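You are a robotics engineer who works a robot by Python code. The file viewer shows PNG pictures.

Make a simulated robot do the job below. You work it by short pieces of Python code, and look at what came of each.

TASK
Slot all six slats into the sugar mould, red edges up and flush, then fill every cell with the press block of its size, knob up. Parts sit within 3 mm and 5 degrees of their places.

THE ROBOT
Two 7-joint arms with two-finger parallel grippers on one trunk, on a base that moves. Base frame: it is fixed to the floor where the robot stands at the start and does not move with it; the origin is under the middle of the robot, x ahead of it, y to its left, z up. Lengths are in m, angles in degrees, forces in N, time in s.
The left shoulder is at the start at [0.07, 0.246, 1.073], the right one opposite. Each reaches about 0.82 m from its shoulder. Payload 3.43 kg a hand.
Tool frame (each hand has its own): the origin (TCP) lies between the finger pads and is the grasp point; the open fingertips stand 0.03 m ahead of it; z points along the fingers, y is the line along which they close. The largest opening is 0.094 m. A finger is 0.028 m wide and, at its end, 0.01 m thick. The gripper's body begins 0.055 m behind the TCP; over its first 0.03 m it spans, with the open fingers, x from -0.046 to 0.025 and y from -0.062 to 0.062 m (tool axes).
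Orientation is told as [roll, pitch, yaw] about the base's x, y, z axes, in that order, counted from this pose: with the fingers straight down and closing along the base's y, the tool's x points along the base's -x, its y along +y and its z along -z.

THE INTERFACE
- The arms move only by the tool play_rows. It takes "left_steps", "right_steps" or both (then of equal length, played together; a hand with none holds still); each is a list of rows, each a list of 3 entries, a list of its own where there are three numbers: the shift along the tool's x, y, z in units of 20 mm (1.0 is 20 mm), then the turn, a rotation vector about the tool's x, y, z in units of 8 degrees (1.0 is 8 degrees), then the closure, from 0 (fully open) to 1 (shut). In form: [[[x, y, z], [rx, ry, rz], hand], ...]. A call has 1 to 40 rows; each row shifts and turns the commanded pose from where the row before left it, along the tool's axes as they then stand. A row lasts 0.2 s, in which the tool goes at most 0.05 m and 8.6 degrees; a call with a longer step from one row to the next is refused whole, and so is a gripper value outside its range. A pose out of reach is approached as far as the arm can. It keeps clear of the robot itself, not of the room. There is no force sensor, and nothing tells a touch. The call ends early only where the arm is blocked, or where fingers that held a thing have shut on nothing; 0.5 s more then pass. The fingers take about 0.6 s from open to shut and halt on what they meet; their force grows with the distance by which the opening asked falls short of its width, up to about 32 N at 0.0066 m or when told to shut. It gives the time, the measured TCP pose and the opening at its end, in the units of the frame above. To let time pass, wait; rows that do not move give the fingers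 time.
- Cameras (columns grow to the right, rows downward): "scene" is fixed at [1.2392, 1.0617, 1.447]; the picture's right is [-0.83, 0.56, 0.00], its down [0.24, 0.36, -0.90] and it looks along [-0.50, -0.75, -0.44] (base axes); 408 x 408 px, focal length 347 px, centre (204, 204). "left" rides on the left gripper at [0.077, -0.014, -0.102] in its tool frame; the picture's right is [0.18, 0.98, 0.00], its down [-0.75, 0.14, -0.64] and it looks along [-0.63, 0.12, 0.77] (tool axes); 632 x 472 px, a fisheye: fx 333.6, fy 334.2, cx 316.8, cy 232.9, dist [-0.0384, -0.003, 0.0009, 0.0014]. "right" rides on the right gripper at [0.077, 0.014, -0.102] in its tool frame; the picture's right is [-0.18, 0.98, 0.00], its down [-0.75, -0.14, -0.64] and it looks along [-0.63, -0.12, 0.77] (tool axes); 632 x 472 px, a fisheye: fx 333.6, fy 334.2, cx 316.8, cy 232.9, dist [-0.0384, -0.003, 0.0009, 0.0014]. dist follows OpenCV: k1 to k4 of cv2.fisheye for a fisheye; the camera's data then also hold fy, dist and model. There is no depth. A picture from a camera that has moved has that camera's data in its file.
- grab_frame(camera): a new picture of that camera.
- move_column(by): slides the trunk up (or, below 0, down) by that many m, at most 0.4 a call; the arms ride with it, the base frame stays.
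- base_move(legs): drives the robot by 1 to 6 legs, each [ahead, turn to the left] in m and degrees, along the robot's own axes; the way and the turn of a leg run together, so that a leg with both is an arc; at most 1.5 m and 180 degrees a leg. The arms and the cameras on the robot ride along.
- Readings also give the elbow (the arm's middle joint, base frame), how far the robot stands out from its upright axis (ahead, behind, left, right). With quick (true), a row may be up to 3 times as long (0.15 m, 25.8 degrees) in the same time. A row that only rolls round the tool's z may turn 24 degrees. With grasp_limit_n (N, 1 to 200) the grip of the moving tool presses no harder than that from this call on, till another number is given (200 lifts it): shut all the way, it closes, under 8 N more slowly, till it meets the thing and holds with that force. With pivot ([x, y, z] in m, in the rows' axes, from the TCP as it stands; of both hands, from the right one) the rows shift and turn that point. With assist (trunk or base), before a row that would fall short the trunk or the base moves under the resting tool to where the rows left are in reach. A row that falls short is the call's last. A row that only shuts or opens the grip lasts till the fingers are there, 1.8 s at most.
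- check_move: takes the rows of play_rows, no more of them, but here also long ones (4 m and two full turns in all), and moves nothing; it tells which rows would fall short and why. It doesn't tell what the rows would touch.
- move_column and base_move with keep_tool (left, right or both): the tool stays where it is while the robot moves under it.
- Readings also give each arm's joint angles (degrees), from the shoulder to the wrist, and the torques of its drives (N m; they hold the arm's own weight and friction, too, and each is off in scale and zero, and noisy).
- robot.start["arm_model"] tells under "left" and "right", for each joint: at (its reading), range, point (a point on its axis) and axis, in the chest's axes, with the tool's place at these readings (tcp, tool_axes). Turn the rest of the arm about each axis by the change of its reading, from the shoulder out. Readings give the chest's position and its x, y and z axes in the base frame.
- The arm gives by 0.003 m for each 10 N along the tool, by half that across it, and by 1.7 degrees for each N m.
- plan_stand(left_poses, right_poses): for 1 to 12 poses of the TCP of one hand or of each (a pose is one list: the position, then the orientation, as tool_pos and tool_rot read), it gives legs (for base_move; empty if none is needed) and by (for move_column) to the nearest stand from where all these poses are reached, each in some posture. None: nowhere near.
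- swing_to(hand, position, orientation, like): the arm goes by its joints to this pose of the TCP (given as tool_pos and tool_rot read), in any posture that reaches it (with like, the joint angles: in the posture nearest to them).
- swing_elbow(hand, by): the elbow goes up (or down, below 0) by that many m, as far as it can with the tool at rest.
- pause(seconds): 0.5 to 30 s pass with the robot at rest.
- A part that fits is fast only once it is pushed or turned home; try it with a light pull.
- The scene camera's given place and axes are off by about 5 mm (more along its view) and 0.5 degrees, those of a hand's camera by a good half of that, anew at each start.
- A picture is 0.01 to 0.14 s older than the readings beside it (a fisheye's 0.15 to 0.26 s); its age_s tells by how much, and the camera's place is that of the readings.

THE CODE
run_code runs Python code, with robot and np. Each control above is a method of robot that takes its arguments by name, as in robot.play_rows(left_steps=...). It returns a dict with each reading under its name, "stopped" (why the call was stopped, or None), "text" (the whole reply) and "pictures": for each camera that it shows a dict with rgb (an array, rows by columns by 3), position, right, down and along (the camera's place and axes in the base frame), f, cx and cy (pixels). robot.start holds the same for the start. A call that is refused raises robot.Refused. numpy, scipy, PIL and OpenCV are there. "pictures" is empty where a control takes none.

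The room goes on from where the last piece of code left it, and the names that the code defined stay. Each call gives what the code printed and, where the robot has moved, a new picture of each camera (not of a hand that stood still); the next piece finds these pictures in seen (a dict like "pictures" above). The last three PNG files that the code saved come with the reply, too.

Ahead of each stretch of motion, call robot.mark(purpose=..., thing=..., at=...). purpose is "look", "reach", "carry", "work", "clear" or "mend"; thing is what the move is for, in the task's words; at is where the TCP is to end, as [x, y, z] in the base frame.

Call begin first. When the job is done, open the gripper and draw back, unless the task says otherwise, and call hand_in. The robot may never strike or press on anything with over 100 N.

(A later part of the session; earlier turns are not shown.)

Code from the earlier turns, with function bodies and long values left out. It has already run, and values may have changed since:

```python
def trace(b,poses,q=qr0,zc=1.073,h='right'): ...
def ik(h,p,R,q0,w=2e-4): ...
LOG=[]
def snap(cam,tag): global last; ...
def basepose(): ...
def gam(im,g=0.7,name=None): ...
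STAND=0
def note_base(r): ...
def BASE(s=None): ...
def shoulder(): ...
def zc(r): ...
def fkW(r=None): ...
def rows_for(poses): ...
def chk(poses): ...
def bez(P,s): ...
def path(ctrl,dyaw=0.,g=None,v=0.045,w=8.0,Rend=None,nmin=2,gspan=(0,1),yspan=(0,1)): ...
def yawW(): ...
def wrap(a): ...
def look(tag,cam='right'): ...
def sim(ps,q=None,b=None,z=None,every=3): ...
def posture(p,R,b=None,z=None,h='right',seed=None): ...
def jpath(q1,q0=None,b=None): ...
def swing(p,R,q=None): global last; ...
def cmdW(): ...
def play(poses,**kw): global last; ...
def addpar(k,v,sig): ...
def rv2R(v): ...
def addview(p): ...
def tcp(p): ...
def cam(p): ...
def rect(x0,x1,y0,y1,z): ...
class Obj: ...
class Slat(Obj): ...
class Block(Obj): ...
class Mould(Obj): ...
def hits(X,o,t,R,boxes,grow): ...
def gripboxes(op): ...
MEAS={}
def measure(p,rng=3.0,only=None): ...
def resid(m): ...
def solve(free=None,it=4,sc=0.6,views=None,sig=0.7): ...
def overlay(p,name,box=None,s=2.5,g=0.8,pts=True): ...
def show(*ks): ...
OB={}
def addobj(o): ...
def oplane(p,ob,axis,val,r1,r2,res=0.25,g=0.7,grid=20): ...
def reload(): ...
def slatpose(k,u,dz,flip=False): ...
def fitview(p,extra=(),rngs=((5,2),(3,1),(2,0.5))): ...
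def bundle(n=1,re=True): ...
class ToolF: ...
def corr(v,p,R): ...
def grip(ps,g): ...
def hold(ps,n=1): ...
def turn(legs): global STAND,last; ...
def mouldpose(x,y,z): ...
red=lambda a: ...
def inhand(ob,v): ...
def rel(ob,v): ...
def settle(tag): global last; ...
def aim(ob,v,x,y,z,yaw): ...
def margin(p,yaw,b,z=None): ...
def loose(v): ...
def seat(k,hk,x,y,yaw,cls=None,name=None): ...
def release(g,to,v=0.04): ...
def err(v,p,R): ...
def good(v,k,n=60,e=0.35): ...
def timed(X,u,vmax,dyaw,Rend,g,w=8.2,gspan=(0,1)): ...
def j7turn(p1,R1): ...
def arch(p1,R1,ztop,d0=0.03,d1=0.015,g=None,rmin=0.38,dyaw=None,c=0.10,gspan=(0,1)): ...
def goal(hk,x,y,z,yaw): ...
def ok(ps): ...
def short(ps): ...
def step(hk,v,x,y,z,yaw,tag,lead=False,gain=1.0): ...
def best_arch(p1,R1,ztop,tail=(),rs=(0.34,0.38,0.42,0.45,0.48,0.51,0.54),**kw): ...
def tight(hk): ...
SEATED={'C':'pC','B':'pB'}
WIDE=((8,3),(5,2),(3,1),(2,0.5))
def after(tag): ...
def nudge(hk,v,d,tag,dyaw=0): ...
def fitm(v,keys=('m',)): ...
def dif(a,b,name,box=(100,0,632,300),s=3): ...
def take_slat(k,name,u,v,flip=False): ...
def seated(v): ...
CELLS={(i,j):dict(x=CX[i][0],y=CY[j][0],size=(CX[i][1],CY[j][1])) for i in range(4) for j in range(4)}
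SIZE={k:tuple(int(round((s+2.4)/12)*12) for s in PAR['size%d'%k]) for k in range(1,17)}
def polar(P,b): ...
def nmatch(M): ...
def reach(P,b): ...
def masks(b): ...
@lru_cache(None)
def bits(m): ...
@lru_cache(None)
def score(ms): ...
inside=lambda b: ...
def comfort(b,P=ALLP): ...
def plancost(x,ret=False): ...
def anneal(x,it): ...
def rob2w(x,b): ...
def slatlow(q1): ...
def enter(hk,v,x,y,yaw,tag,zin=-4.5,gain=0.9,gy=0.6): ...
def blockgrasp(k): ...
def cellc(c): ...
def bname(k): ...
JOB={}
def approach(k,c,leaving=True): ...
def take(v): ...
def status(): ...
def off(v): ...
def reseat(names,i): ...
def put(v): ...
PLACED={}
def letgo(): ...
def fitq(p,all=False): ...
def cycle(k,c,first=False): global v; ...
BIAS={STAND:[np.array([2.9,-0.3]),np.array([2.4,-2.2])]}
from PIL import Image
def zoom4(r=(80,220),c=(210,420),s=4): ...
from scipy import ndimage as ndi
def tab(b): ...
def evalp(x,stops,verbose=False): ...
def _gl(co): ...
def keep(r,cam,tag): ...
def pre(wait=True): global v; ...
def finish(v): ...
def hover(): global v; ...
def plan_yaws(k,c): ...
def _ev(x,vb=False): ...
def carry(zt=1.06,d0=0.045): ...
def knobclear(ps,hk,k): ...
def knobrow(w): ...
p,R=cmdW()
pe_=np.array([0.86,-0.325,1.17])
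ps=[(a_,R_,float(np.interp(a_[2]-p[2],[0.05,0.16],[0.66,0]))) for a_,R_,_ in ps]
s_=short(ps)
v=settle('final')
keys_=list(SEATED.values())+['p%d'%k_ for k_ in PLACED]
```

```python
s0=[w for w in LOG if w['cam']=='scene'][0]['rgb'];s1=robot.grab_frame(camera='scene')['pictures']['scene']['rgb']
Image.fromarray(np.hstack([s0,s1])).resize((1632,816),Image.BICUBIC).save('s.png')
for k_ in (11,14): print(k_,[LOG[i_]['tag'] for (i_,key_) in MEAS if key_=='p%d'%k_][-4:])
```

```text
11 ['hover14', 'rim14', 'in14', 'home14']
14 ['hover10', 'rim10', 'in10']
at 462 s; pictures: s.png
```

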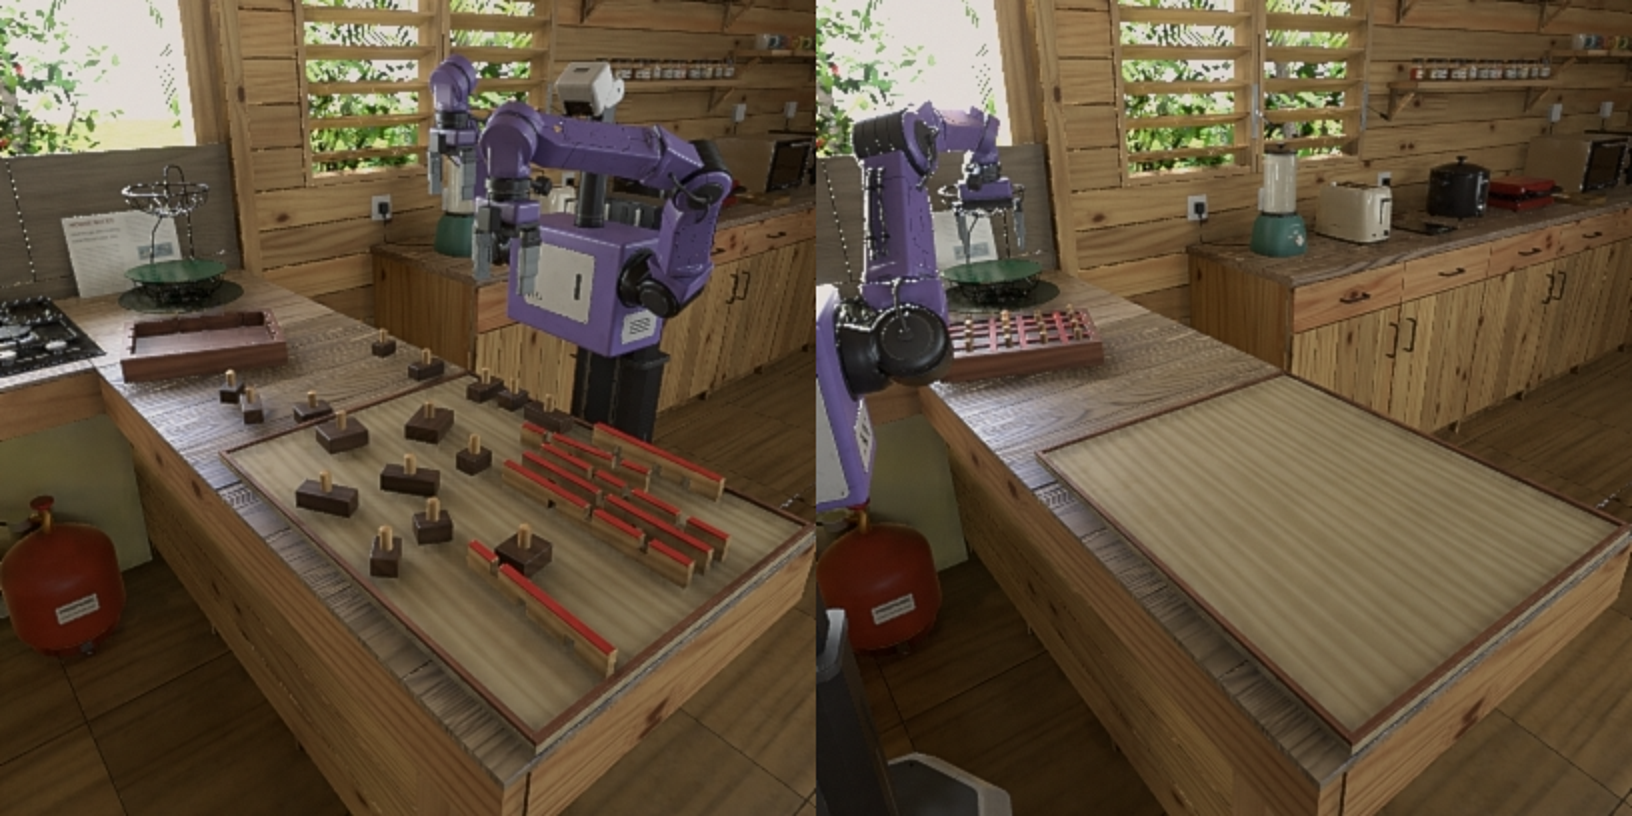

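Request:
hand_in()

```text
Handed in.
```

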